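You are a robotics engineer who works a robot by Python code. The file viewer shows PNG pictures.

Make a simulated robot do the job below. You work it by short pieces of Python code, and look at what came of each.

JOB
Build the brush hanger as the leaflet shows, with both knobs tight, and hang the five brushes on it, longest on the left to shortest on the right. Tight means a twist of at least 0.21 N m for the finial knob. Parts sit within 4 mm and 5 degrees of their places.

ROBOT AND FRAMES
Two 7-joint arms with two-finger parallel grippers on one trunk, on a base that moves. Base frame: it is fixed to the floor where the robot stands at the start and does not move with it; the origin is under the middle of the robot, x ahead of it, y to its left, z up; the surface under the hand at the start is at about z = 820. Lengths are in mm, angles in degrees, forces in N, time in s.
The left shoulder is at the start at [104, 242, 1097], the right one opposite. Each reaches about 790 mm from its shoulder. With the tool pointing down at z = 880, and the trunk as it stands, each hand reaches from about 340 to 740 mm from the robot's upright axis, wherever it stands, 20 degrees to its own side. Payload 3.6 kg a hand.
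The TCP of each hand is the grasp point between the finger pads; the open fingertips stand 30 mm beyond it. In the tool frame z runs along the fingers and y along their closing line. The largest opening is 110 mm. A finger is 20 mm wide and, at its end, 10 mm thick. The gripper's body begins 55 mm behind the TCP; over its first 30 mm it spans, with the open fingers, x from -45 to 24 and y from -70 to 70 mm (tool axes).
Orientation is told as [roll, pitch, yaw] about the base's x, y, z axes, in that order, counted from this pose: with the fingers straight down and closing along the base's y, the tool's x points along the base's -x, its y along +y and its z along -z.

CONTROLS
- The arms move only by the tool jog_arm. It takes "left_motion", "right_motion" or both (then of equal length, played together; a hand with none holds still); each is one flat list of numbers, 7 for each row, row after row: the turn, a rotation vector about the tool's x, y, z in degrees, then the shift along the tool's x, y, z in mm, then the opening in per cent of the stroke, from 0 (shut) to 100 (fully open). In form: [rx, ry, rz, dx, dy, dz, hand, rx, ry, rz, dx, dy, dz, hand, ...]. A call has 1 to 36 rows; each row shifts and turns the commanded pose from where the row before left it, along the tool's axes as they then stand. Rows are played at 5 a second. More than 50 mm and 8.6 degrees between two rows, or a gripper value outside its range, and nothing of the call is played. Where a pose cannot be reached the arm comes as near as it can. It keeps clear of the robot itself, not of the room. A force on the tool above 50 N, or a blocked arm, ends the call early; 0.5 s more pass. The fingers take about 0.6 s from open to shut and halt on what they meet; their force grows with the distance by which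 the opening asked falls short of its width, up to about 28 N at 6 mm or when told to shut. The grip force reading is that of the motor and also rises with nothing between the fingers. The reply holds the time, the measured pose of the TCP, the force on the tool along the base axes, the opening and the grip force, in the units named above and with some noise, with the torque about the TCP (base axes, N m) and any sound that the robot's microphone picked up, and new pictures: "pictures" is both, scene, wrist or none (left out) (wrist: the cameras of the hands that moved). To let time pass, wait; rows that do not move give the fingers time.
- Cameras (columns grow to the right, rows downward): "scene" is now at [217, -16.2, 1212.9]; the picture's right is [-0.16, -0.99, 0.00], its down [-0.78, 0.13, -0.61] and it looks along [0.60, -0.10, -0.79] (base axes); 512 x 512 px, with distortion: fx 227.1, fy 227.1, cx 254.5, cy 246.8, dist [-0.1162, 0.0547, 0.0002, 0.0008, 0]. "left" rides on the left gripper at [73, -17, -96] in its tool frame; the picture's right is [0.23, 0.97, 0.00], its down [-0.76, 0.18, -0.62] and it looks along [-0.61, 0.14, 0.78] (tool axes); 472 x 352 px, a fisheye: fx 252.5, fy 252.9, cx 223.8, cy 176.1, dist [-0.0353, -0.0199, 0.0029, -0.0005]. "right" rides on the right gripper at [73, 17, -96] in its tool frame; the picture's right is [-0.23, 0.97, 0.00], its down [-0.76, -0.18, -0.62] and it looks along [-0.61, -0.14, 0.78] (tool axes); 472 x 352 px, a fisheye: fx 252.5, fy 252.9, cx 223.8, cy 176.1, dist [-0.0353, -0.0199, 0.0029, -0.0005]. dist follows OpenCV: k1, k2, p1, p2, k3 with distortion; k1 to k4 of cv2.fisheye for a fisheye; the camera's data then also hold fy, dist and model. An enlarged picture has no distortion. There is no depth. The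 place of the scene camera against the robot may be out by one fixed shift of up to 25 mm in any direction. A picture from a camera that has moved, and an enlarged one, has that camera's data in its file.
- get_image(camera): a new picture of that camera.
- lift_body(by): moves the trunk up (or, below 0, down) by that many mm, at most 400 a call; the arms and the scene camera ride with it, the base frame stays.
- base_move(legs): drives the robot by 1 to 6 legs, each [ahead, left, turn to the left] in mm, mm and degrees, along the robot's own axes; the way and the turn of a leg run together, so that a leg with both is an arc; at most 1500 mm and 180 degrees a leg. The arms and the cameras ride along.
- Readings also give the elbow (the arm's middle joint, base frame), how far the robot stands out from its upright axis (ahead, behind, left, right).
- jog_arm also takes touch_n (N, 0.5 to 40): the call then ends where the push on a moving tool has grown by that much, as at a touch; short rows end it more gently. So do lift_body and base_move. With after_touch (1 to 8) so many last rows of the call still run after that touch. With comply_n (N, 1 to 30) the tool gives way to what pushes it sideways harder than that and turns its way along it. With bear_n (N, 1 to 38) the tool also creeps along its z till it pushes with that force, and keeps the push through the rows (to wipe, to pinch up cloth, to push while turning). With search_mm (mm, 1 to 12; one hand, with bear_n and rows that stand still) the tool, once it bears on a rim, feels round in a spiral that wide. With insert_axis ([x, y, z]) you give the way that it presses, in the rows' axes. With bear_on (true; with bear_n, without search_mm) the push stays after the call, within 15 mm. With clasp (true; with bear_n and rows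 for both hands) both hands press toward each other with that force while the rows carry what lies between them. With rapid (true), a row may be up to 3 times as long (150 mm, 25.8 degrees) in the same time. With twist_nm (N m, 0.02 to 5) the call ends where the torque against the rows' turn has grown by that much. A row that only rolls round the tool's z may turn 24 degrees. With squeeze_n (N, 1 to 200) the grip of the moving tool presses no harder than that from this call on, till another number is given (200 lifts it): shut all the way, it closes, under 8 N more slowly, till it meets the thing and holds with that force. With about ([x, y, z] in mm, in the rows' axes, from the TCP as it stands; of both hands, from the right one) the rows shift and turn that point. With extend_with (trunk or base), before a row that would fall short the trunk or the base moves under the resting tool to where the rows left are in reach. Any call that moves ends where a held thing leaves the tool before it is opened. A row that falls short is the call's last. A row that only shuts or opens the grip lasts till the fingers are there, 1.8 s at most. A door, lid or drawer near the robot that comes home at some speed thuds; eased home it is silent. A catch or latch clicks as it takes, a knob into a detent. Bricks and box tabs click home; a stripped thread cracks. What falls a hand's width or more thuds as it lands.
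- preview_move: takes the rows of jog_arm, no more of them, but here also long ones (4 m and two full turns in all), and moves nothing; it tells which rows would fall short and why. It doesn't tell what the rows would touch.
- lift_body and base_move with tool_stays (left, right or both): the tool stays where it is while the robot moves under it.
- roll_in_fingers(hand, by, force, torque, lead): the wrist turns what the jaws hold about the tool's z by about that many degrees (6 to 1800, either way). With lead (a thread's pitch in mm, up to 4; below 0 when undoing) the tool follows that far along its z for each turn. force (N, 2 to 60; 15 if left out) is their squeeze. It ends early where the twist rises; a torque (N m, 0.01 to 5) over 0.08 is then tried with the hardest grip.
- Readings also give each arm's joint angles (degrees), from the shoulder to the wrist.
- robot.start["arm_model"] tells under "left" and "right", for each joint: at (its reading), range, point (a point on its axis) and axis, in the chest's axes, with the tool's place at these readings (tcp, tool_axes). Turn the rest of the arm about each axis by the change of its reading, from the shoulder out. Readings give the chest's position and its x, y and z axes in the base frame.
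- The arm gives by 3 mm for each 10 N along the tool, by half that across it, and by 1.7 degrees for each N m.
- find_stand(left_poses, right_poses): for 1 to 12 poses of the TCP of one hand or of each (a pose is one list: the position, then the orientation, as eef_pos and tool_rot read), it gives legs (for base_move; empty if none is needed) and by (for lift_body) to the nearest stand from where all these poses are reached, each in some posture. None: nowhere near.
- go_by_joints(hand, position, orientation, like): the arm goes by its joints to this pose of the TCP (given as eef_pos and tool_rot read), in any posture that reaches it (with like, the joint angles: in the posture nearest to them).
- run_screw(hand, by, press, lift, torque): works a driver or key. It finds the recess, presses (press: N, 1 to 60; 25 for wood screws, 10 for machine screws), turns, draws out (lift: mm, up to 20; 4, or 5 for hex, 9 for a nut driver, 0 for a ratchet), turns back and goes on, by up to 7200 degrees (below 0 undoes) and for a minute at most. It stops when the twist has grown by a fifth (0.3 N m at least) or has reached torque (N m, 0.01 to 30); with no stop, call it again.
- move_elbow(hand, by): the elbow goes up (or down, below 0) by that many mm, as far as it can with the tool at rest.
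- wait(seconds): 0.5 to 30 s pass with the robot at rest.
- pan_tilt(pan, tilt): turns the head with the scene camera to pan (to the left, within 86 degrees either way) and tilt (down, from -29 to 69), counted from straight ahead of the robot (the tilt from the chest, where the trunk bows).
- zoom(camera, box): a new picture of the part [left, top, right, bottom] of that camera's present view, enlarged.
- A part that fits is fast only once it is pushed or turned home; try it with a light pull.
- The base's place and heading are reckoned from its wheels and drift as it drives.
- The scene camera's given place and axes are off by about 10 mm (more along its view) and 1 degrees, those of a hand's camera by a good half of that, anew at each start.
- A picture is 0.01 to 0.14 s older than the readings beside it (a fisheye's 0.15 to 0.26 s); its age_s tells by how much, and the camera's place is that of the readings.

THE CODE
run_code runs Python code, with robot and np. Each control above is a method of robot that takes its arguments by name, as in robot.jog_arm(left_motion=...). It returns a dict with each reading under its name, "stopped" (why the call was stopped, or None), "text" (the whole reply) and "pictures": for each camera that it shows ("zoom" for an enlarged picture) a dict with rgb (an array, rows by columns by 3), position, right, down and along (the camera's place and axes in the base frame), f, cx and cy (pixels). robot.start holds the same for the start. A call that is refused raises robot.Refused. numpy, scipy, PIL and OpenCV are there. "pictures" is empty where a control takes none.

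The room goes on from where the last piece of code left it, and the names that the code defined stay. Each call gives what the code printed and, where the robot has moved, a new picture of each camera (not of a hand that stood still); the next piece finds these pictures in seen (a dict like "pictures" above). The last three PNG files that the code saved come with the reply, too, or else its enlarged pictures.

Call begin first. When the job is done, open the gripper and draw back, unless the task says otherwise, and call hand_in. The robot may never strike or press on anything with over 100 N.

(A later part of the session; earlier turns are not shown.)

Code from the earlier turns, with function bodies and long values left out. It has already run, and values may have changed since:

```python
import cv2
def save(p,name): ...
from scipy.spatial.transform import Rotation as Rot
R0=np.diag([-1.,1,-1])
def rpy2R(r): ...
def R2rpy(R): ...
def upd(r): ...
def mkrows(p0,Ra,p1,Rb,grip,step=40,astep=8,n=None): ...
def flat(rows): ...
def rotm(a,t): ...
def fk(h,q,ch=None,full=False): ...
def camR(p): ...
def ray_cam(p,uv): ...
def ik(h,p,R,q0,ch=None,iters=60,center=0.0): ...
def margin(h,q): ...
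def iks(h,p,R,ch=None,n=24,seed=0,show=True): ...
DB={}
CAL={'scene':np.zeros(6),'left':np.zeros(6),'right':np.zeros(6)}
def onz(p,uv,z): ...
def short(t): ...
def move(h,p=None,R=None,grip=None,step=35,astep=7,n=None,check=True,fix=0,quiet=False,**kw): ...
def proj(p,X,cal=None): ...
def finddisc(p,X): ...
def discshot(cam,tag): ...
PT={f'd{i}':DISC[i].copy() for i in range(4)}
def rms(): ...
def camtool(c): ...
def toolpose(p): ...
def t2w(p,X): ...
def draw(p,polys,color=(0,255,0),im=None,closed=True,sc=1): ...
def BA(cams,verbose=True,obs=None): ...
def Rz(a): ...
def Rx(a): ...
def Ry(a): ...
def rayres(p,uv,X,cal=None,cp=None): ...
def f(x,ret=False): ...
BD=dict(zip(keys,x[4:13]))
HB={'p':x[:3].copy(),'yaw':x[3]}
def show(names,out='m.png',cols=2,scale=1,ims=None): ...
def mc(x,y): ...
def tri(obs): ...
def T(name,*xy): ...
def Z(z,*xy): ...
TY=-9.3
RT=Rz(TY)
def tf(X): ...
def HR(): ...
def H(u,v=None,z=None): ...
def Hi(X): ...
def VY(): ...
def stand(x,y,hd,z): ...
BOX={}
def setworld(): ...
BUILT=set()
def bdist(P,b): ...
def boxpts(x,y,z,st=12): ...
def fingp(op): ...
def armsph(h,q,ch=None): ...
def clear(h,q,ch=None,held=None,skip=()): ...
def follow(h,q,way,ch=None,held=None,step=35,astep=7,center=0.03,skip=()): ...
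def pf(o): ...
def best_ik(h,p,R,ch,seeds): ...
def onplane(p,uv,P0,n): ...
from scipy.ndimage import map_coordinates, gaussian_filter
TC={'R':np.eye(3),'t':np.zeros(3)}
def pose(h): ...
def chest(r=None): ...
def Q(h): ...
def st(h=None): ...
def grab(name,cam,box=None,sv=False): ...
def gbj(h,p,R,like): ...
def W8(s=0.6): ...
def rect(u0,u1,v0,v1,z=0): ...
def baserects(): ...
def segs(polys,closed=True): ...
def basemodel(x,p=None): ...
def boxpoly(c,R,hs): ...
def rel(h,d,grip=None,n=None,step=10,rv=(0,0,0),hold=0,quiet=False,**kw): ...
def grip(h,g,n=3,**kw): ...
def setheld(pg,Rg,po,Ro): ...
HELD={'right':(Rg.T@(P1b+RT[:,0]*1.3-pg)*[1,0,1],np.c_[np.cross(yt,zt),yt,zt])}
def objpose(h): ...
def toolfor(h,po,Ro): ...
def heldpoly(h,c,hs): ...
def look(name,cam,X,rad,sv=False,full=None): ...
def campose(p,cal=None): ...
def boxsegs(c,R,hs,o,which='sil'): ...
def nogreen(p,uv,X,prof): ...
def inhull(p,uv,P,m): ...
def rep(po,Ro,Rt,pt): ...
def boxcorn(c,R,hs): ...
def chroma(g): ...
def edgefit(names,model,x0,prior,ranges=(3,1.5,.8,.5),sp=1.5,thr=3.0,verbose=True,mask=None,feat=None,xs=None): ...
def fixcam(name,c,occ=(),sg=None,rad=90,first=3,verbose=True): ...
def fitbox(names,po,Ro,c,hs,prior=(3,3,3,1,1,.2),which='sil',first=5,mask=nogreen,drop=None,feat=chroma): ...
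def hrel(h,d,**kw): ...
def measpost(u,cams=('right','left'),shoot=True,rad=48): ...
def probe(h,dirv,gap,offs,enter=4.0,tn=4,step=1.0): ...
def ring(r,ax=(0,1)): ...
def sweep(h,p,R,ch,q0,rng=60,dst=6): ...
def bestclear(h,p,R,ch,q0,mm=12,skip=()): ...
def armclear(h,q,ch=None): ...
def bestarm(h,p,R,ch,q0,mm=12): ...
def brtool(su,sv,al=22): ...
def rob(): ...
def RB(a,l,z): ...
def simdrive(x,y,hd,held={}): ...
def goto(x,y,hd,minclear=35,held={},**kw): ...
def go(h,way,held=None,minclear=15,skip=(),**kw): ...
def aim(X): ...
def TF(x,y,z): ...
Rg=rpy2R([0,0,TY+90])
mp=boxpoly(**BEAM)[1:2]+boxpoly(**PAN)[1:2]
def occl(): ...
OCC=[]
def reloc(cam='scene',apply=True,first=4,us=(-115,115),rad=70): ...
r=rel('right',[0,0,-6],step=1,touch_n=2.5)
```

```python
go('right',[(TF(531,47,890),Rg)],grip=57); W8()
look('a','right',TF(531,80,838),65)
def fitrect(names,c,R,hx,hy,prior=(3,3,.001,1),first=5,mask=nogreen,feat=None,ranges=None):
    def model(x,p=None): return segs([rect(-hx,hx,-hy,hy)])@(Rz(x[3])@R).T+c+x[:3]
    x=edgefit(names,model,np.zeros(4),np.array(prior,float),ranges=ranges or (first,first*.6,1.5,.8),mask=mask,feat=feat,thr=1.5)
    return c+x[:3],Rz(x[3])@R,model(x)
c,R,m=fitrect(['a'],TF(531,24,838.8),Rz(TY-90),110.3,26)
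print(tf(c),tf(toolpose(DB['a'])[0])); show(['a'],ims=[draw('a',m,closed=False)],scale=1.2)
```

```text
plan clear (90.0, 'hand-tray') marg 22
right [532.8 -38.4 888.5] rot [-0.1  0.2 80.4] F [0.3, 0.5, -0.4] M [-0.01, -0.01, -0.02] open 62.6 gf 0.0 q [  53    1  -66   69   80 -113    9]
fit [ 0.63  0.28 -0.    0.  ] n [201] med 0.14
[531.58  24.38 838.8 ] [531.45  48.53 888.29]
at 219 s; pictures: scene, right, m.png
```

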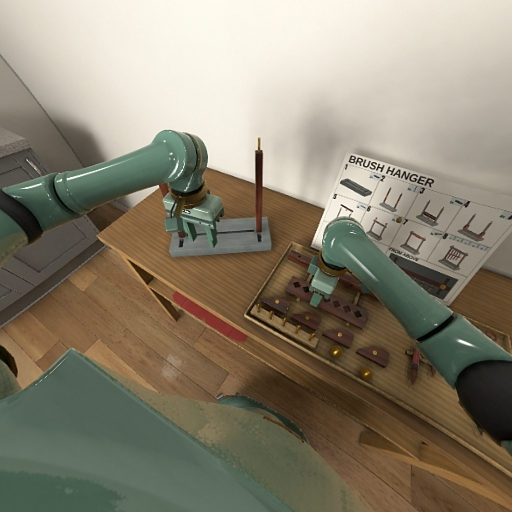

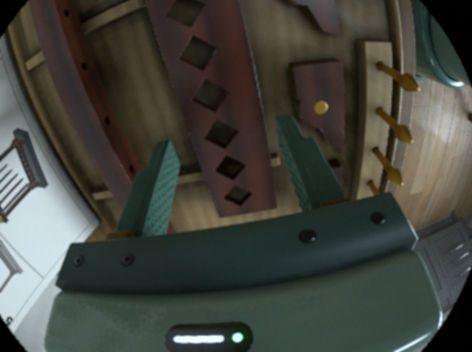

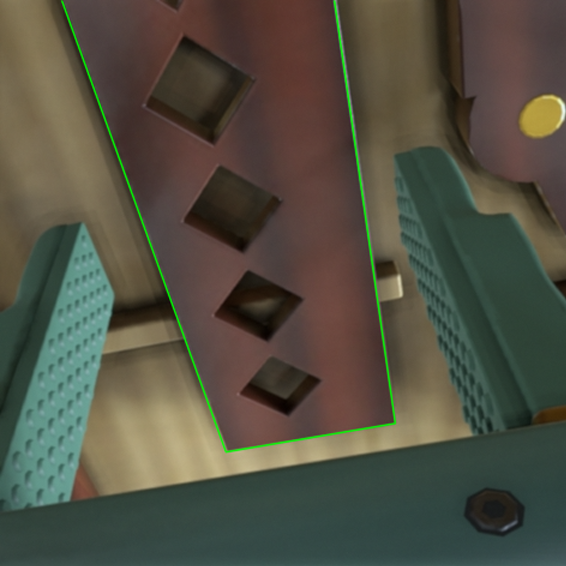

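```python
r=rel('right',[0,0,856.5-pose('right')[0][2]],touch_n=3,step=4)
if r['stopped']: rel('right',[0,0,1.2],n=1)
r=grip('right',0); assert 48<r['right_opening']<54
pg,Rg_=pose('right')
Rp=RT@np.array([[0,-1,0],[0,0,-1],[1,0,0]]).T
tp=tf(pg); HELD['right']=setheld(pg,Rg_,TF(tp[0]-26,tp[1]-24.1,834.8),Rp); print(HELD['right'])
rel('right',[0,0,70],step=12)
PANP=boxpts((-110,110),(-4,4),(0,52),15)
def heldpts(h,P): return P@HELD[h][1].T+HELD[h][0]
s=np.sqrt(.5); Rho=np.array([[1,0,0],[0,s,-s],[0,s,s]]).T; pho=np.array([440.,-10,1010])
pr,Rr=toolfor('right',pho,Rho); print(pr,R2rpy(Rr))
Rl=Rho@R0; pl=pho+Rho@[15,0,52]; print(R2rpy(Rl))
pf(follow('right',Q('right'),[(pr,Rr)],held=heldpts('right',PANP)))
pf(follow('left',Q('left'),[(pl+Rho@[0,0,80],Rl),(pl,Rl)]))
```

```text
right [533.  -38.7 856. ] rot [-0.1  0.2 80.4] F [-0.2, -0.3, -0.3] M [-0.04, -0.02, 0.01] open 62.6 gf 0.0 q [  51    0  -67   64   75 -106    4]
right [533.2 -39.  856. ] rot [ 0.   0.2 80.4] F [0.4, -0.1, -0.2] M [0.02, 0.02, -0.01] open 51.0 gf 27.2 q [  51    0  -67   63   76 -106    3]
(array([24.17, 25.87, 21.28]), array([[ 1.  , -0.  , -0.01],
       [-0.01,  0.  , -1.  ],
       [ 0.  ,  1.  , -0.  ]]))
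right [533.5 -37.4 926.9] rot [ 0.   0.3 80.4] F [-0.3, 0.2, -0.5] M [-0.01, -0.05, 0.01] open 51.0 gf 28.5 q [  55    2  -65   74   87 -121   16]
[ 415.9    -6.61 1043.38] [-45.    -0.08 179.64]
[-45.   0.   0.]
    q [ 44.  24. -56. 119.  94. -87. -86.] marg 25 err 0.0 dq 7 clear 48.5 held-tray
    q [ 39.  48. -33. 127. 115. -91.  90.] marg 17 err 0.0 dq 5 clear 102.8 hand-postL
    q [ 35.  37. -40. 123. 100. -89.  90.] marg 18 err 0.0 dq 5 clear 156.6 elbow-postL
at 224 s; pictures: scene, right
```

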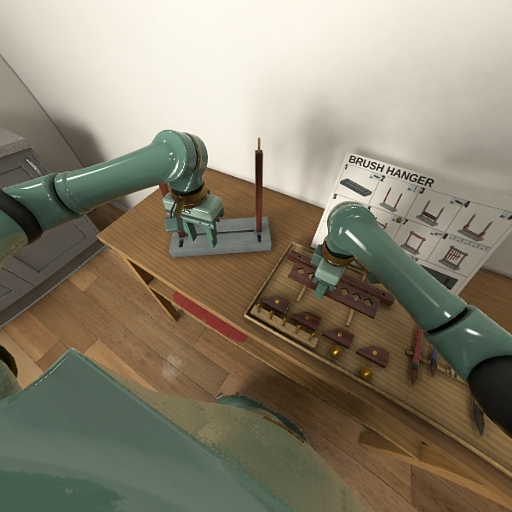

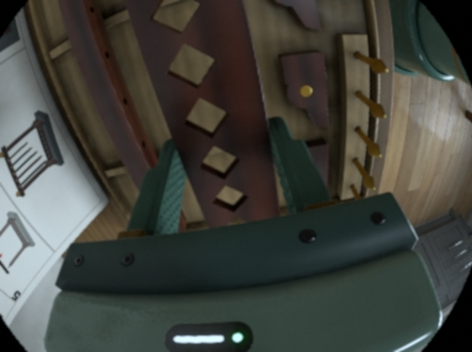

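```python
go('right',[(pose('right')[0]+[-20,0,50],pose('right')[1]),(pr,Rr)],held=heldpts('right',PANP),step=25)
go('left',[(pl+Rho@[0,0,100],Rl),(pl+Rho@[0,0,45],Rl)],grip=28); W8()
po,Ro=objpose('right')
look('a','left',po+Ro@[0,0,40],70); look('b','scene',po+Ro@[0,0,60],120)
mp=heldpoly('right',[0,0,26],[110.3,4,26])
show(['a','b'],ims=[draw('a',mp),draw('b',mp)],scale=1.2)
```

```text
plan clear (72.2, 'held-tray') marg 25
right [ 416.5   -6.1 1044.5] rot [-45.1  -0.3 179.6] F [1.0, -0.3, 0.0] M [-0.03, 0.01, -0.01] open 51.0 gf 27.8 q [ 37  20 -48 119  95 -97 -85]
plan clear (100.7, 'hand-postL') marg 16
left [ 454.7   58.3 1077.7] rot [-45.    0.   -0.2] F [0.4, -1.3, -0.5] M [-0.01, 0.04, 0.01] open 31.0 gf 0.0 q [ 36  42 -35 126 108 -92  92]
at 233 s; pictures: scene, right, left, m.png
```

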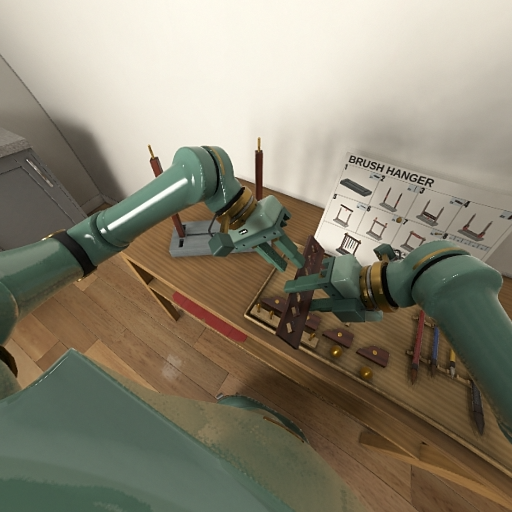

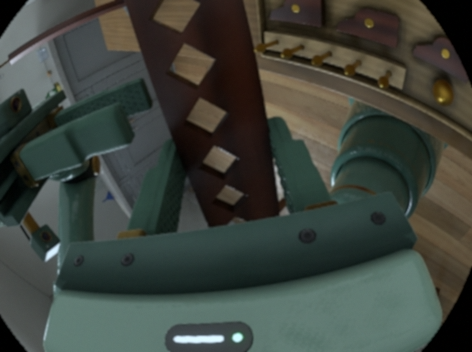

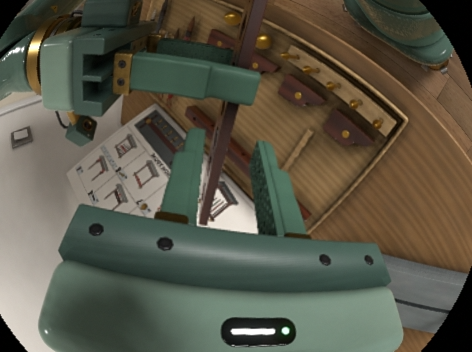

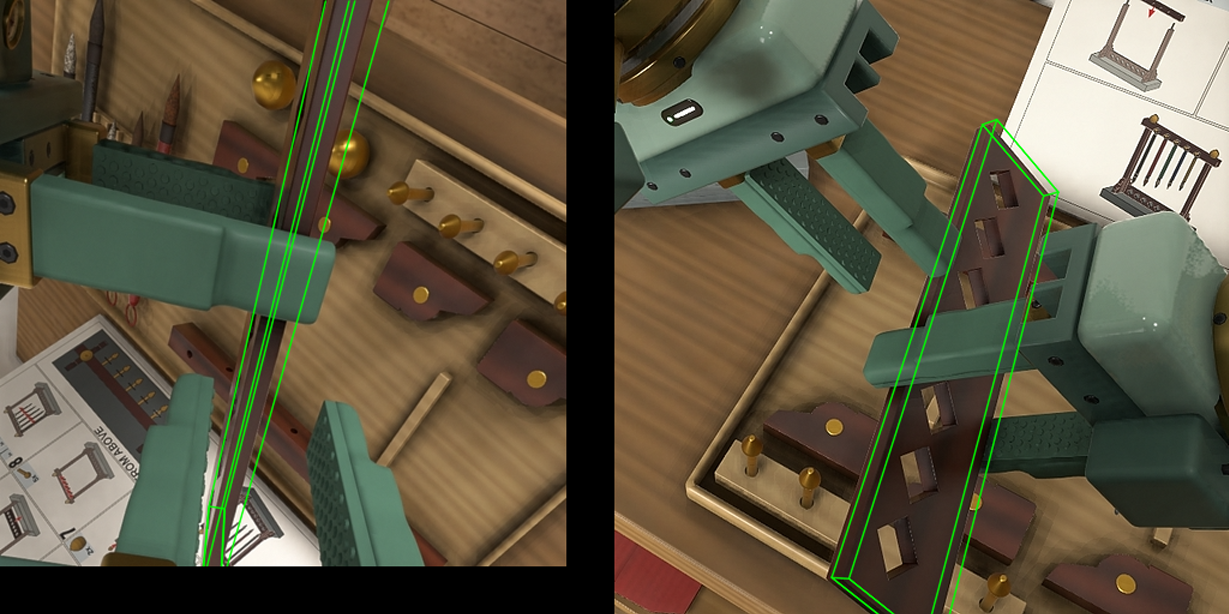

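```python
(p1,R1),ms=fitbox(['a'],po+pose('left')[1][:,1]*-3.7,Ro,[0,0,26],[110.3,4,26],prior=(2,2,2,.4,.4,.4),which='vis',first=2.5,feat=None)
tp,tR=toolpose(DB['a']); pin=tR.T@(p1-tp); Rin=tR.T@R1; print(pin,Rin,np.degrees(Rot.from_matrix(Rin@R0.T).as_rotvec()))
show(['a'],ims=[draw('a',ms[0],closed=False)],scale=1.5)
```

```text
fit [ 1.22 -1.76 -3.98  0.05  0.4   0.11] n [479] med 0.07
[13.81 -2.1  98.86] [[-1.    0.01 -0.01]
 [ 0.01  1.   -0.  ]
 [ 0.01 -0.   -1.  ]] [-0.01  0.39 -0.61]
at 233 s; pictures: m.png
```

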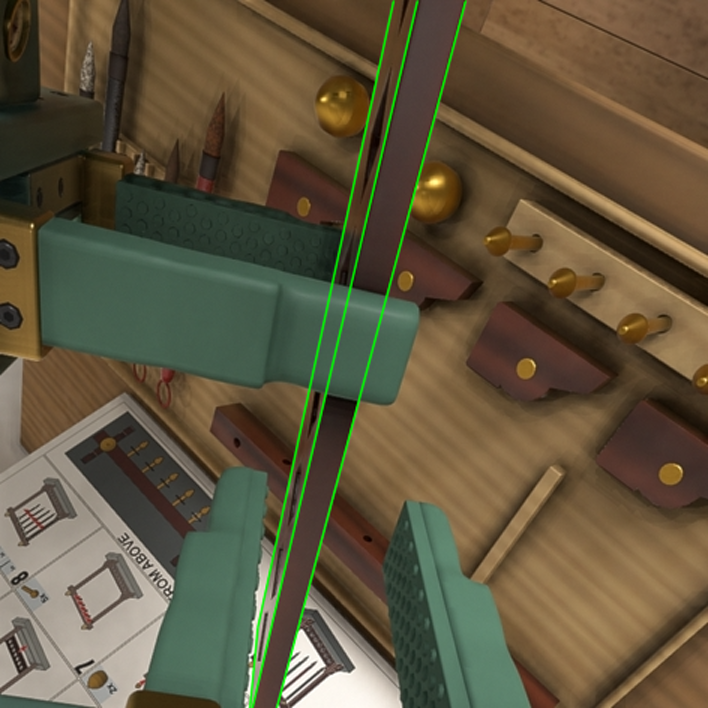

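```python
def trel(h,d,rv=(0,0,0),**kw):
    R=pose(h)[1]; return rel(h,R@np.array(d,float),rv=R@np.array(rv,float),**kw)
trel('left',[-1,-2.1,0],rv=(0,0.4,-0.6),n=1,quiet=True)
r=trel('left',[0,0,46.5],step=6,touch_n=3); assert not r['stopped']
r=grip('left',0); st('right'); assert 5<r['left_opening']<10
grip('right',72); trel('right',[0,0,-60],step=15)
HELD['left']=(np.array([14.8,0,52.4]),R0.copy())
```

```text
left [ 455.4   23.1 1047.8] rot [-45.1   0.4  -0.1] F [0.5, -0.1, -0.6] M [-0.01, 0.0, -0.01] open 31.0 gf 0.1 q [ 35  36 -39 122 100 -91  90]
left [ 455.7   23.2 1047.7] rot [-45.    0.3  -0. ] F [1.1, 1.3, 0.4] M [0.11, -0.17, 0.01] open 7.8 gf 28.6 q [ 35  36 -39 123 100 -91  90]
right [ 415.7   -6.  1043.5] rot [-45.2  -0.2 179.7] F [-0.5, -1.4, -0.5] M [-0.07, 0.13, 0.02] open 51.0 gf 28.7 q [ 38  19 -48 119  95 -97 -85]
right [ 416.    -6.9 1044.5] rot [-45.2  -0.3 179.8] F [0.3, 0.3, 0.1] M [-0.01, 0.0, 0.03] open 79.2 gf 0.0 q [ 38  19 -48 119  95 -97 -85]
right [ 415.1  -50.1 1086. ] rot [-45.2  -0.2 179.7] F [-0.4, -0.1, -0.2] M [0.02, 0.02, 0.02] open 79.2 gf 0.0 q [ 43  27 -45 124 105 -99 -82]
at 239 s; pictures: scene, right, left
```

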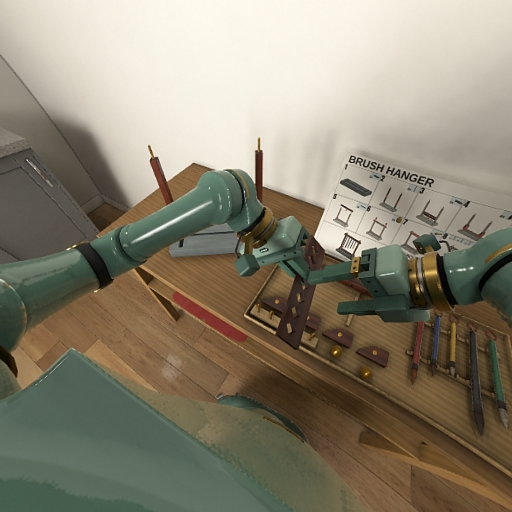

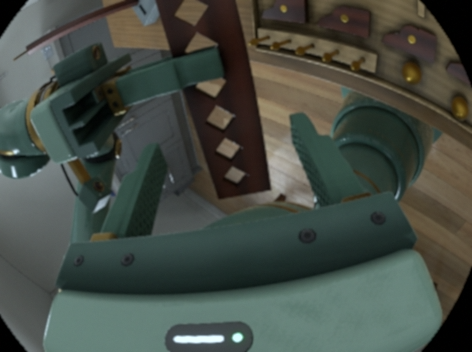

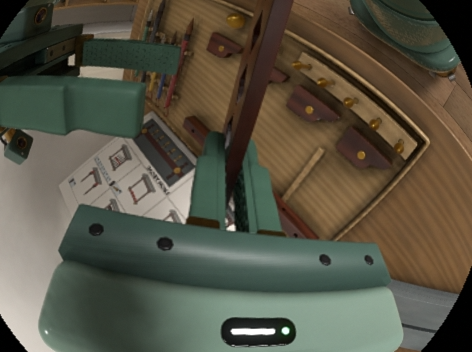

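```python
go('right',[(np.array([430.,-200,1060]),rpy2R([-20,0,120])),(np.array([440.,-200,1020]),rpy2R([0,0,50]))])
hp=heldpts('left',PANP)
w1=toolfor('left',H(0,-120,70),HR()); w2=toolfor('left',H(0,-35,14),HR()); w3=toolfor('left',H(0,0,4),HR())
pf(follow('left',Q('left'),[w1,w2,w3],held=hp,skip=('base',)))
go('left',[w1,w2],held=hp,skip=('base',),minclear=10); W8()
look('a','scene',H(-100,-20,25),60); look('b','scene',H(100,-20,25),60)
mp=heldpoly('left',[0,0,26],[110.3,4,26])+[H(r) for r in baserects()]
show(['a','b'],ims=[draw('a',mp),draw('b',mp)])
```

```text
plan clear (172.0, 'upper-tray') marg 9
right [ 442.  -198.9 1018.5] rot [-0.1  0.  50.2] F [0.0, -0.2, 0.0] M [-0.02, 0.03, 0.0] open 79.2 gf 0.0 q [  67   40  -73  119  113 -122   60]
    q [  46.   48.  -48.  105.  104. -123.   26.] marg 24 err 0.0 dq 7 clear 69.8 hand-postR
    q [  47.   39.  -43.   77.   90. -113.    1.] marg 44 err 0.0 dq 10 clear 22.9 held-postR
    q [  51.   34.  -43.   64.   86. -109.   -9.] marg 53 err 0.0 dq 7 clear 6.3 held-postR
plan clear (22.9, 'held-postR') marg 24
left [610.3 274.4 916.8] rot [  0.2  -0.  -63.6] F [0.2, 0.0, -0.2] M [0.0, 0.02, 0.01] open 7.7 gf 28.1 q [  44   37  -38   78   88 -116    2]
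at 248 s; pictures: scene, right, left, m.png
```

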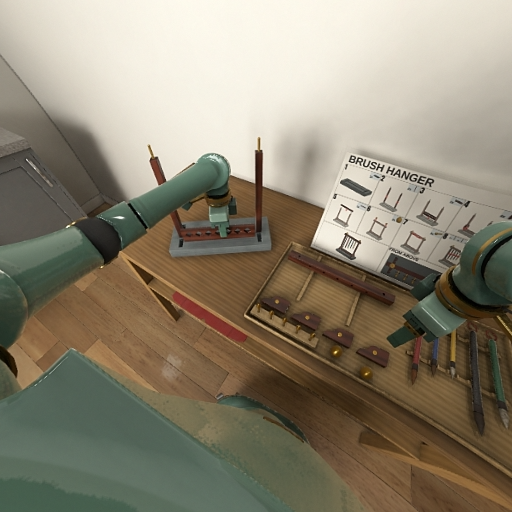

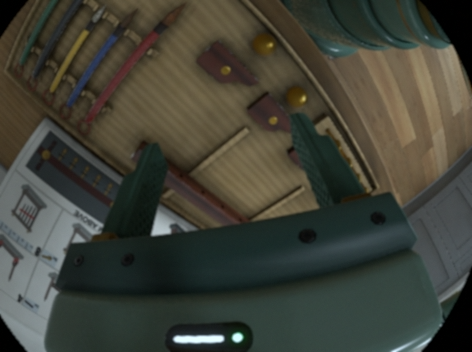

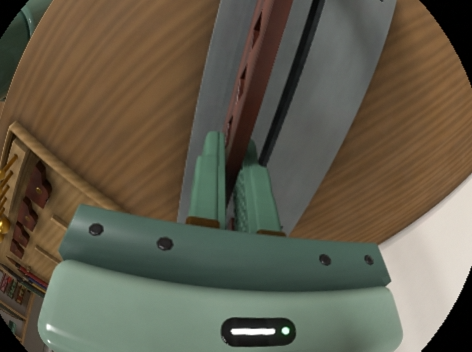

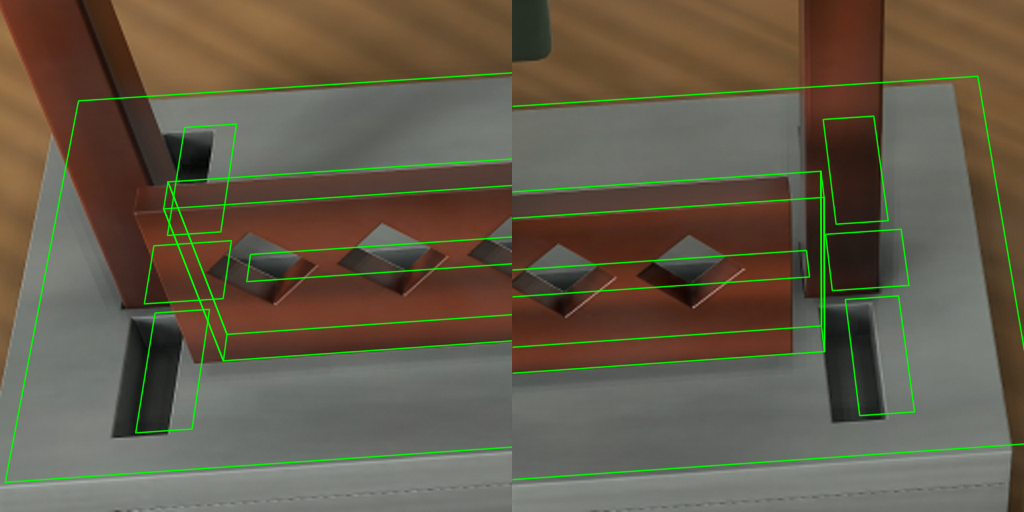

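```python
def fitscene(occ=(),first=8,posts=True):
    full=grab('_full','scene')[0]; nm=[]
    L=[('sL',H(-115,0,0),70),('sR',H(115,0,0),70)]+([('sLt',H(-125,0,235),45),('sRt',H(125,0,235),45)] if posts else [])
    for n,X,r in L:
        if look(n,'scene',X,r,full=full) is not None: nm.append(n)
    o,Rc=campose(full); c=H(0,0,50); Sb=H(segs(baserects())); Sp=[]
    for u in (-1,1):
        cc=H(u*BD['a'],0,235); s=boxsegs(cc,HR(),[8.6,8.6,30],o); s=s[np.abs(s[:,0,2]-s[:,1,2])>1]; Sp.append(s@HR().T+cc)
    Sp=np.vstack(Sp); tops={id(DB[n]) for n in nm if n.endswith('t')}
    def model(x,p): return ((Sp if id(p) in tops else Sb)-c)@Rot.from_rotvec(np.radians(x[3:])).as_matrix().T+c+x[:3]
    oc=occl()+list(occ)
    def mask(p,uv,X,prof):
        ok=nogreen(p,uv,X,prof)
        if id(p) not in tops:
            for P in oc: ok&=~inhull(p,uv,P,mg)
        return ok
    mg=25; x=edgefit(nm,model,np.zeros(6),np.array([6,6,3,.3,.3,.4]),ranges=(first,first*.7,3),mask=mask,sp=2,verbose=False)
    for it in range(2):
        Rf=Rot.from_rotvec(np.radians(x[3:])).as_matrix().T; o2=Rf@(o-c-x[:3])+c; R2=Rf@Rc
        o0,Rn=campose(full,{'scene':np.zeros(6)}); CAL['scene']=np.r_[Rn.T@(o2-o0),np.degrees(Rot.from_matrix(Rn.T@R2).as_rotvec())]
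        o,Rc=campose(full)
        if it==0: mg=8; x=edgefit(nm,model,np.zeros(6),np.array([3,3,3,.3,.3,.3]),ranges=(2,1,.6),mask=mask,sp=2)
    print('scene cal',CAL['scene'])
    show(nm,'rl.png',cols=4,ims=[draw(n,model(np.zeros(6),DB[n]),closed=False) for n in nm],scale=.6)
def heldcorn(h,c,hs):
    po,Ro=objpose(h); return boxcorn(po+Ro@np.array(c,float),Ro,hs)
fitscene([heldcorn('left',[0,0,26],[113,5,27])])
def measpanel(extra=()):
    W8(); po,Ro=objpose('left'); full=grab('_full','scene')[0]; nm=['a','b']
    look('a','scene',po+Ro@[-105,-5,15],48,full=full); look('b','scene',po+Ro@[105,-5,15],48,full=full)
    cs=[H(-115,0,0),H(115,0,0)]
    for n,cam,X,r,c in extra:
        if look(n,cam,X,r) is not None: nm.append(n); cs.append(c)
    for n,c in zip(nm,cs): fixcam(n,c,occl()+[heldcorn('left',[0,0,26],[110.3,4,26])],first=2.5)
    (p1,R1),ms=fitbox(nm,po,Ro,[0,0,26],[110.3,4,26],prior=(2,2,2,.3,.5,.5),which='vis',first=3,feat=None)
    rep(p1,R1,HR(),H(0,0,0)); print('ends',Hi(p1-R1[:,0]*110.3),Hi(p1+R1[:,0]*110.3))
    show(nm,ims=[draw(n,[H(r) for r in baserects()],(255,255,0),draw(n,m,closed=False)) for n,m in zip(nm,ms)],cols=2)
    return p1,R1
p1,R1=measpanel()
```

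```text
fit [-0.05 -0.11  0.04  0.07 -0.04  0.06] n [205, 203, 59, 47] med 0.07
scene cal [12.67 -5.4   4.97 -0.17 -0.02  0.69]
fit [-0.38 -0.6   0.73 -0.08  0.07 -0.22] n [313] med 0.05
fit [-1.41 -0.61  1.66 -0.16 -0.   -0.21] n [338] med 0.06
fit [ 0.05  0.96  0.92  0.28 -0.6   0.12] n [242, 226] med 0.07
pos err (u,v,z) [  0.21 -35.96  14.39] rot err (u,v,z) [ 0.76 -0.02  0.21]
ends [-110.09  -36.36   14.35] [110.51 -35.56  14.43]
at 249 s; pictures: scene, rl.png, m.png
```

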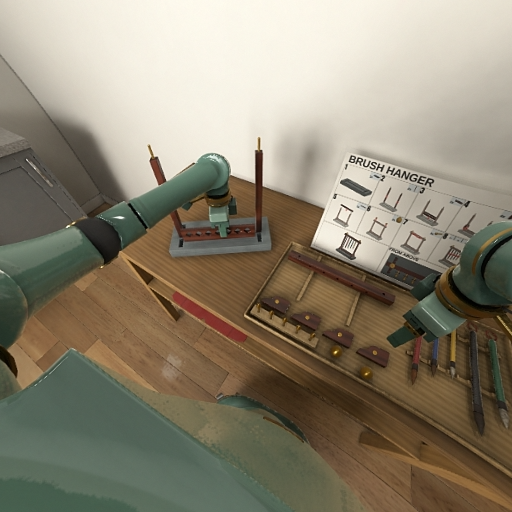

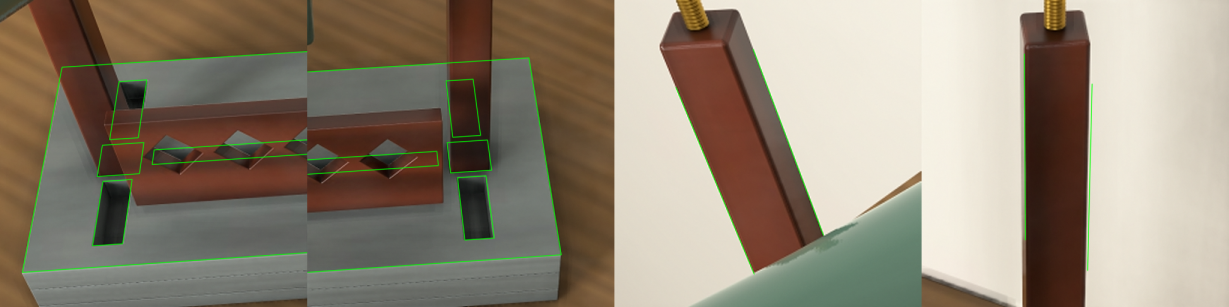

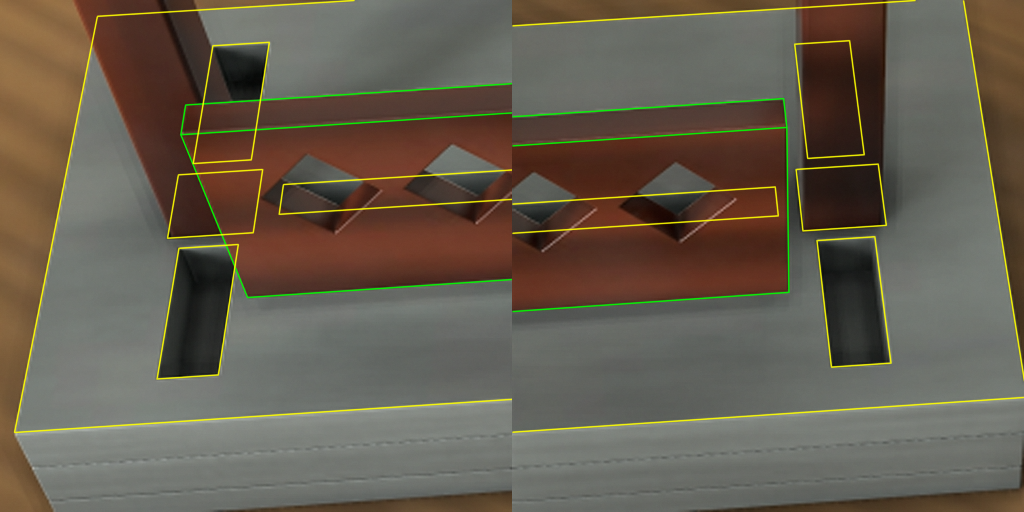

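```python
hrel('left',[-0.2,0,-8],rv=(0,0,-0.2),n=2,quiet=True)
r=hrel('left',[0,35.9,-2],step=6,touch_n=3)
ex=[('c','left',H(-62,0,15),45,H(-62,0,0)),('d','left',H(70,-5,10),45,H(70,0,0))]
p1,R1=measpanel(ex[:1]); print(armclear('left',Q('left')))
```

```text
left [641.5 291.  906.8] rot [  0.1  -0.2 -64.1] F [-0.3, 0.6, 0.6] M [-0.01, -0.04, -0.01] open 7.7 gf 28.1 q [  49   33  -38   64   84 -112   -9]
fit [-0.07 -0.23  0.26 -0.06  0.05 -0.19] n [198] med 0.05
fit [-1.13 -0.48  1.39 -0.09 -0.05 -0.27] n [247] med 0.06
Traceback (most recent call last):
  File "code40", line 63, in fixcam
    x=edgefit([name],model,np.zeros(6),np.array([1.5,1.5,1,.1,.1,.15]),ranges=(first,first*.6,1,.6),mask=mask,verbose=verbose,sp=1.0)
  File "code40", line 43, in edgefit
    s=least_squares(f,x,x_scale=prior); x=s.x
  File "code40", line 42, in f
    r=raw(x)/sg; return np.r_[np.sign(r)*np.sqrt(np.log1p(r*r))*(0.4*sg/0.15)**.5,(x-x0)/prior]
      ~~~^^^
  File "code40", line 40, in raw
    return np.concatenate(r)
           ~~~~~~~~~~~~~~^^^
ValueError: need at least one array to concatenate
at 252 s; pictures: scene, left, 544_zoom.png, 545_zoom.png, 547_zoom.png
```

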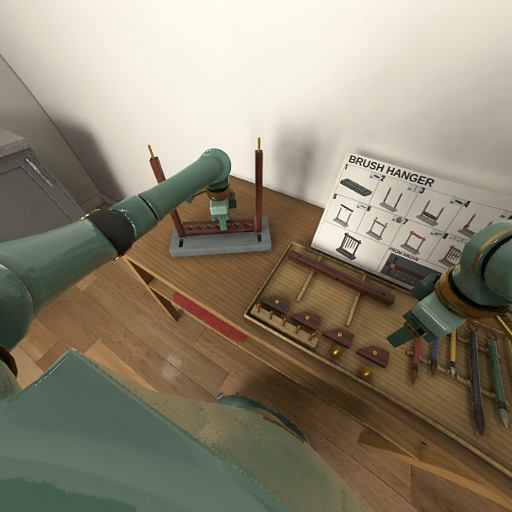

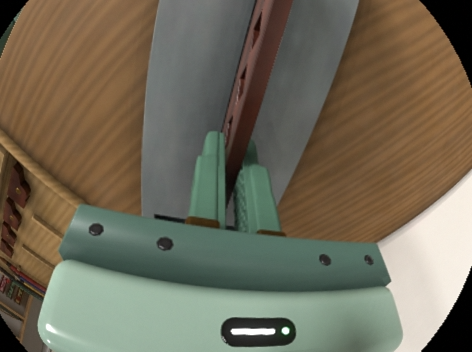

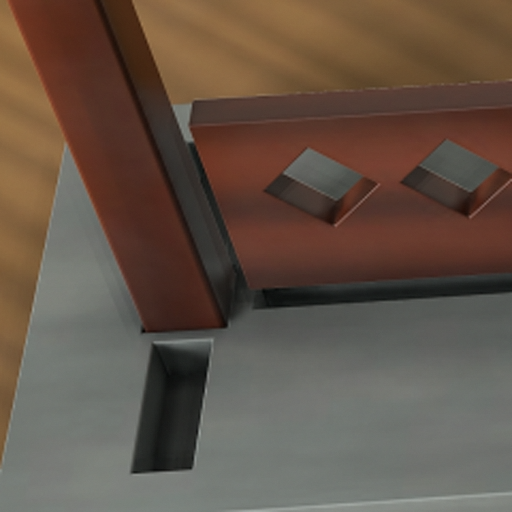

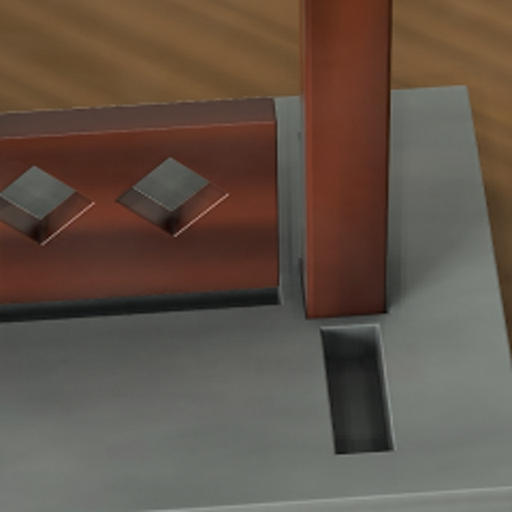

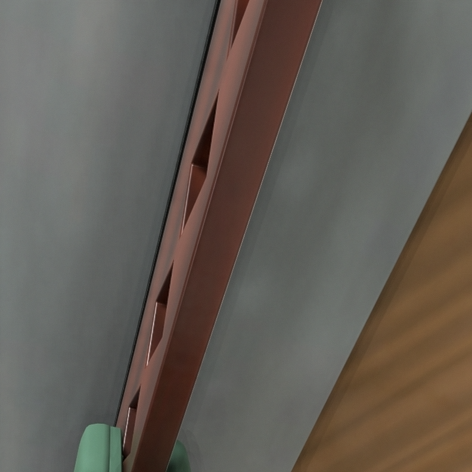

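```python
p1,R1=measpanel()
look('c','left',H(-50,-4,2),12); look('d','left',H(-10,-4,2),12)
mp=boxpoly(p1+R1@[0,0,26],R1,[110.3,4,26])[:1]
show(['c','d'],'n.png')
for n in 'cd':
    p=DB[n]; g=gaussian_filter(p['rgb'].astype(float),(3,0.3,0)); row=p['rgb'][236].astype(int); X=onz(n,[(i,236) for i in range(472)],HB['p'][2]); v=Hi(X)[:,1]
    k=np.where((v>-8)&(v<0))[0][::3]; print([(round(v[i],1),int(row[i].mean()),int(row[i,0]-row[i,1])) for i in k])
```

```text
fit [-0.15 -0.27  0.28 -0.05  0.05 -0.2 ] n [196] med 0.06
fit [-1.18 -0.48  1.32 -0.09 -0.04 -0.27] n [246] med 0.06
fit [-2.91 -0.79  0.38 -2.03  5.74  0.74] n [239, 233] med 0.16
pos err (u,v,z) [-0.3  -4.39  3.79] rot err (u,v,z) [-6.04  0.5   0.34]
ends [-110.59   -4.99    4.79] [110.    -3.78   2.79]
[(np.float64(-7.9), 86, -4), (np.float64(-7.7), 85, -3), (np.float64(-7.5), 86, -4), (np.float64(-7.2), 88, -4), (np.float64(-7.0), 87, -3), (np.float64(-6.8), 86, -4), (np.float64(-6.6), 88, -4), (np.float64(-6.3), 88, -4), (np.float64(-6.1), 87, -3), (np.float64(-5.9), 88, -4), (np.float64(-5.6), 88, -5), (np.float64(-5.4), 84, -3), (np.float64(-5.2), 48, -2), (np.float64(-5.0), 58, -2), (np.float64(-4.7), 12, 0), (np.float64(-4.5), 8, 0), (np.float64(-4.3), 66, 7), (np.float64(-4.0), 81, 15), (np.float64(-3.8), 87, 20), (np.float64(-3.6), 91, 26), (np.float64(-3.3), 94, 28), (np.float64(-3.1), 95, 30), (np.float64(-2.9), 96, 31), (np.float64(-2.7), 97, 31), (np.float64(-2.4), 96, 32), (np.float64(-2.2), 95, 29), (np.float64(-2.0), 95, 28), (np.float64(-1.7), 93, 23), (np.float64(-1.5), 90, 22), (np.float64(-1.3), 89, 19), (np.float64(-1.1), 70, 30), (np.float64(-0.8), 82, 30), (np.float64(-0.6), 109, 23), (np.float64(-0.4), 48, 31), (np.float64(-0.1), 43, 32)]
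[(np.float64(-7.9), 83, -3), (np.float64(-7.7), 83, -3), (np.float64(-7.4), 84, -2), (np.float64(-7.1), 83, -3), (np.float64(-6.9), 84, -4), (np.float64(-6.6), 83, -3), (np.float64(-6.3), 84, -2), (np.float64(-6.1), 85, -3), (np.float64(-5.8), 85, -4), (np.float64(-5.5), 78, -3), (np.float64(-5.2), 60, -1), (np.float64(-5.0), 53, -2), (np.float64(-4.7), 10, -2), (np.float64(-4.4), 49, 7), (np.float64(-4.2), 91, 17), (np.float64(-3.9), 95, 24), (np.float64(-3.6), 98, 28), (np.float64(-3.3), 101, 30), (np.float64(-3.1), 100, 32), (np.float64(-2.8), 100, 33), (np.float64(-2.5), 100, 31), (np.float64(-2.3), 98, 29), (np.float64(-2.0), 95, 25), (np.float64(-1.7), 91, 20), (np.float64(-1.5), 90, 18), (np.float64(-1.2), 89, 18), (np.float64(-0.9), 93, 22), (np.float64(-0.6), 85, 41), (np.float64(-0.4), 97, 39), (np.float64(-0.1), 181, 23)]
at 253 s; pictures: scene, m.png, n.png
```

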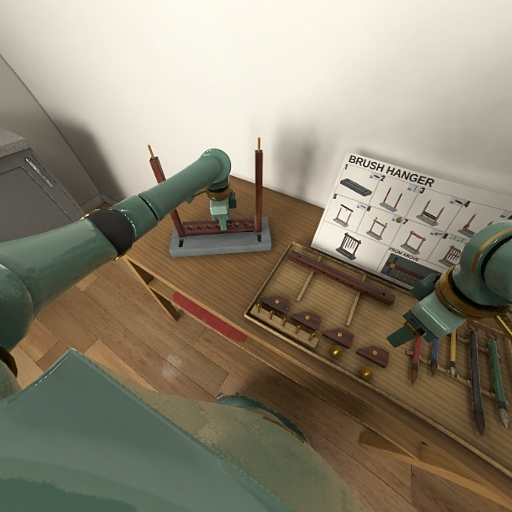

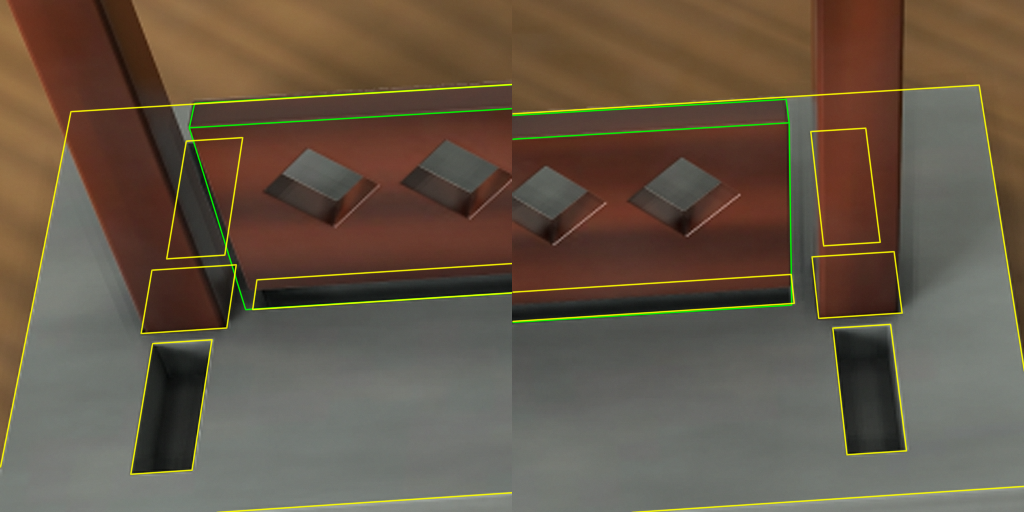

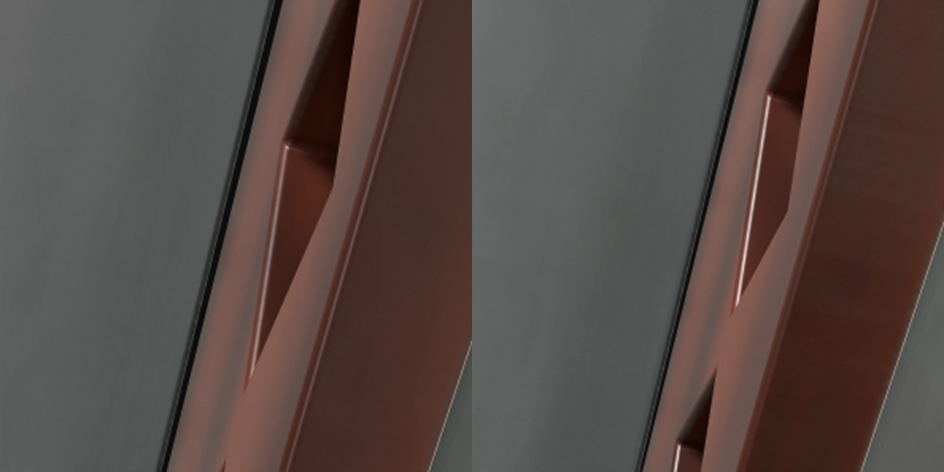

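```python
print(Hi(onplane('a',(248,291),H(0,-3.85,0),HR()[:,1])),Hi(onplane('b',(279,289),H(0,-3.85,0),HR()[:,1])))
def corner(n,uv,w=5):
    g=cv2.cvtColor(DB[n]['rgb'],cv2.COLOR_RGB2GRAY); return cv2.cornerSubPix(g,np.array([[uv]],np.float32),(w,w),(-1,-1),(3,30,.01))[0,0]
look('a','scene',H(-110,-4,3),14); look('b','scene',H(110,-4,3),14)
for n,u in [('a',-115),('b',115)]: print(DB[n]['f'])
show(['a','b'])
```

```text
[[-110.45   -3.85    5.42]] [[110.28  -3.85   4.06]]
3283.8
3283.8
at 253 s; pictures: m.png
```

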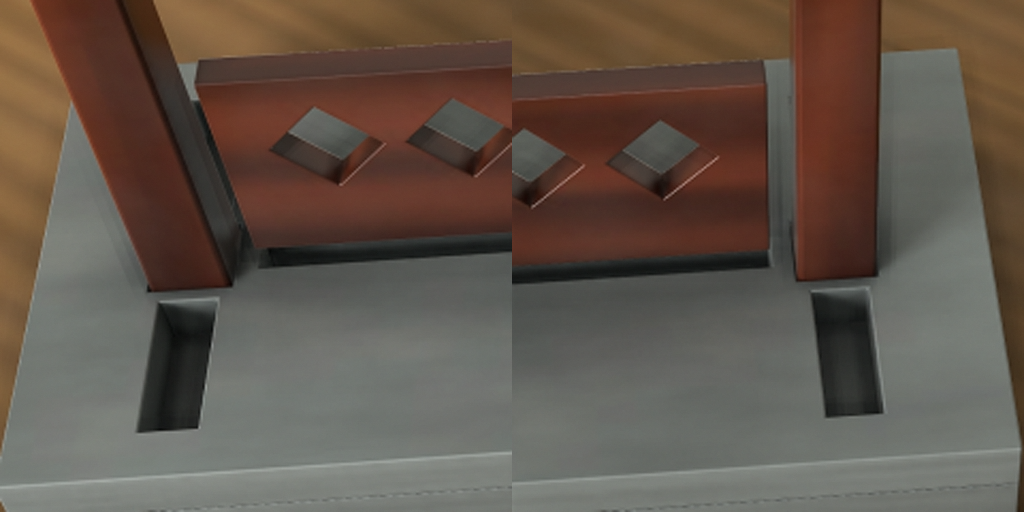

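```python
z0=pose('left')[0][2]
r=hrel('left',[0,-0.15,-9],step=1,touch_n=4,hold=1); print(z0-pose('left')[0][2])
if not r['stopped']:
    r=hrel('left',[0,0,-12],step=1,touch_n=7); print(z0-pose('left')[0][2])
r=W8(); print(r['left_mean force'],r['left_moment'])
look('a','scene',H(-110,-4,3),14); look('b','scene',H(110,-4,3),14); show(['a','b'])
```

```text
left [643.4 290.5 899.2] rot [  0.   -0.1 -64. ] F [-1.1, 0.1, 0.6] M [0.0, 0.01, 0.03] open 7.7 gf 28.0 q [  49   32  -38   63   83 -110  -11]
7.5
left [642.6 290.9 890.3] rot [  0.3  -0.1 -64.1] F [0.5, 0.6, 5.9] M [0.05, -0.01, -0.03] open 7.7 gf 28.0 q [  48   32  -38   61   81 -108  -12]
16.40000000000009
[0.39, -0.48, 4.98] [0.04, -0.01, -0.03]
at 259 s; pictures: scene, left, m.png
```

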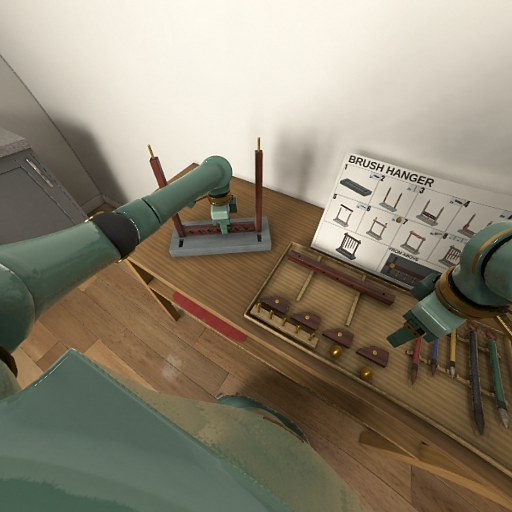

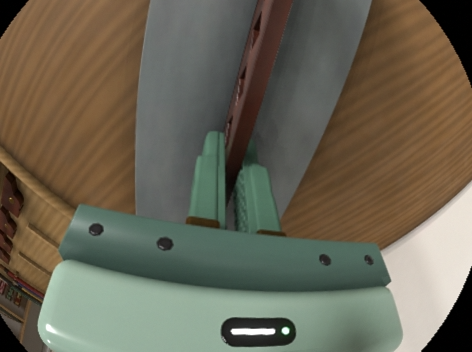

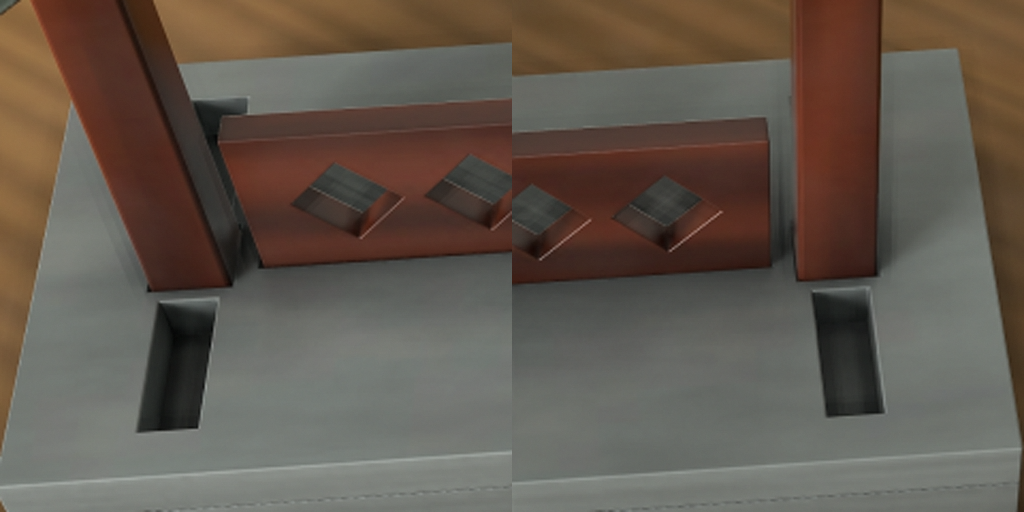

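```python
hrel('left',[0,0,1.3],n=1,quiet=True); grip('left',28); hrel('left',[0,0,50],step=12)
BUILT.add('P'); setworld()
go('left',[(H(10,-110,120),pose('left')[1])])
P=onz('tmp',[(224,52),(35,197),(127,305),(139,300),(150,340),(190,368),(240,374),(294,361),(390,408),(463,387),(240,285)],836.5)
eh=P[9]-P[0]; Lb=np.linalg.norm(eh); eh/=Lb; er=np.cross(eh,[0,0,1]); er*=np.sign(er@(P[1]-P[0]))
print(np.c_[(P-P[0])@er,(P-P[0])@eh],tf(eh),tf(er),tf(P[0]))
print('side',onplane('tmp',(218,27),P[0],er))
for i in range(4): print(tf(PT[f'd{i}']))
p=DB['bL3']; print('slot depth', Hi(onplane('bL1',(240,178),H(-125,-BD['v0'],0),HR()[:,1])))
```

```text
left [642.1 291.6 888. ] rot [ -0.1  -0.1 -64. ] F [-0.1, -0.1, -0.7] M [0.01, -0.03, -0.01] open 30.3 gf 0.0 q [  48   32  -38   61   81 -108  -12]
left [642.7 292.2 938.4] rot [ -0.1  -0.1 -64. ] F [0.5, -0.4, 0.9] M [-0.02, -0.01, 0.01] open 30.3 gf 0.0 q [  51   34  -38   68   89 -118   -4]
plan clear (34.8, 'hand-postL') marg 38
left [543.  245.5 969.1] rot [  0.1  -0.2 -64. ] F [-0.4, 0.8, 0.9] M [0.01, 0.01, -0.01] open 30.3 gf 0.0 q [  42   46  -41  103  103 -127   24]
[[ 0.    0.  ]
 [35.32  0.24]
 [34.88 23.11]
 [32.87 23.59]
 [35.6  30.26]
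 [33.41 38.27]
 [27.59 44.16]
 [19.32 47.6 ]
 [11.51 64.51]
 [-0.   68.54]
 [18.74 31.31]] [-0.  1.  0.] [1. 0. 0.] [445.55 104.39 836.5 ]
side [[456.5   30.64 825.98]]
[463.76 135.63 836.75]
[463.88  47.7  836.54]
[463.84 -40.25 836.29]
[ 463.78 -128.    836.28]
slot depth [[-120.26  -12.57   -4.51]]
at 263 s; pictures: scene, left
```

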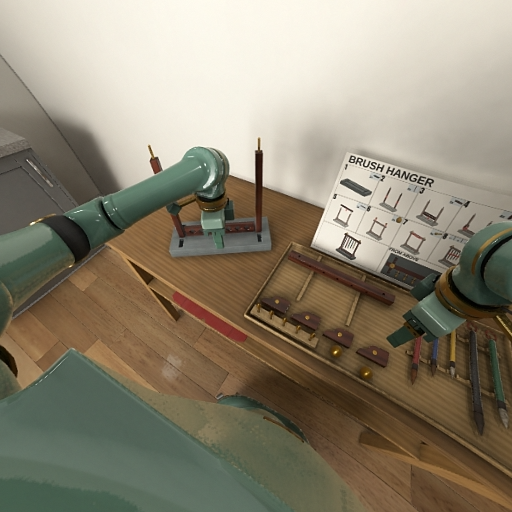

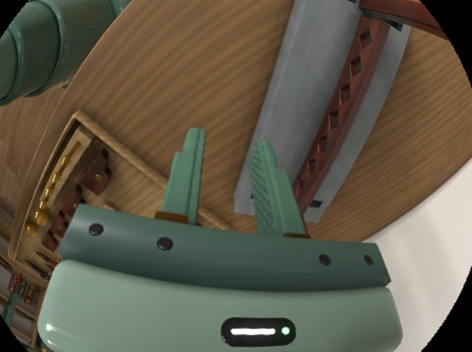

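```python
go('right',[(TF(470,-20,960),rpy2R([0,0,TY+40])),(TF(450,0,930),rpy2R([0,0,TY+90]))],grip=40); W8()
look('a','right',TF(415,30,850),75); 
full=grab('_full','scene')[0]
grab('c','scene',[330,212,372,262]); look('b','scene',TF(415,90,850),70,full=full)
go('right',[(TF(450,-160,930),rpy2R([0,0,TY+90]))]); W8()
look('d','right',TF(420,-90,840),75); look('e','scene',TF(420,-80,840),70)
show(list('abcde'),cols=3)
```

```text
plan clear (130.0, 'hand-tray') marg 29
right [444.9 -74.1 931. ] rot [ 0.3 -0.1 80.5] F [0.5, 0.6, 0.3] M [-0.02, -0.02, -0.01] open 43.7 gf 0.1 q [  57   17  -78  101   95 -118   32]
plan clear (129.4, 'hand-tray') marg 27
right [ 418.2 -229.8  927.7] rot [-0.2  0.  80.8] F [0.6, 0.8, -0.8] M [0.02, 0.0, 0.03] open 43.7 gf 0.1 q [  50   45  -70  117   94 -112   17]
at 269 s; pictures: scene, right, m.png
```

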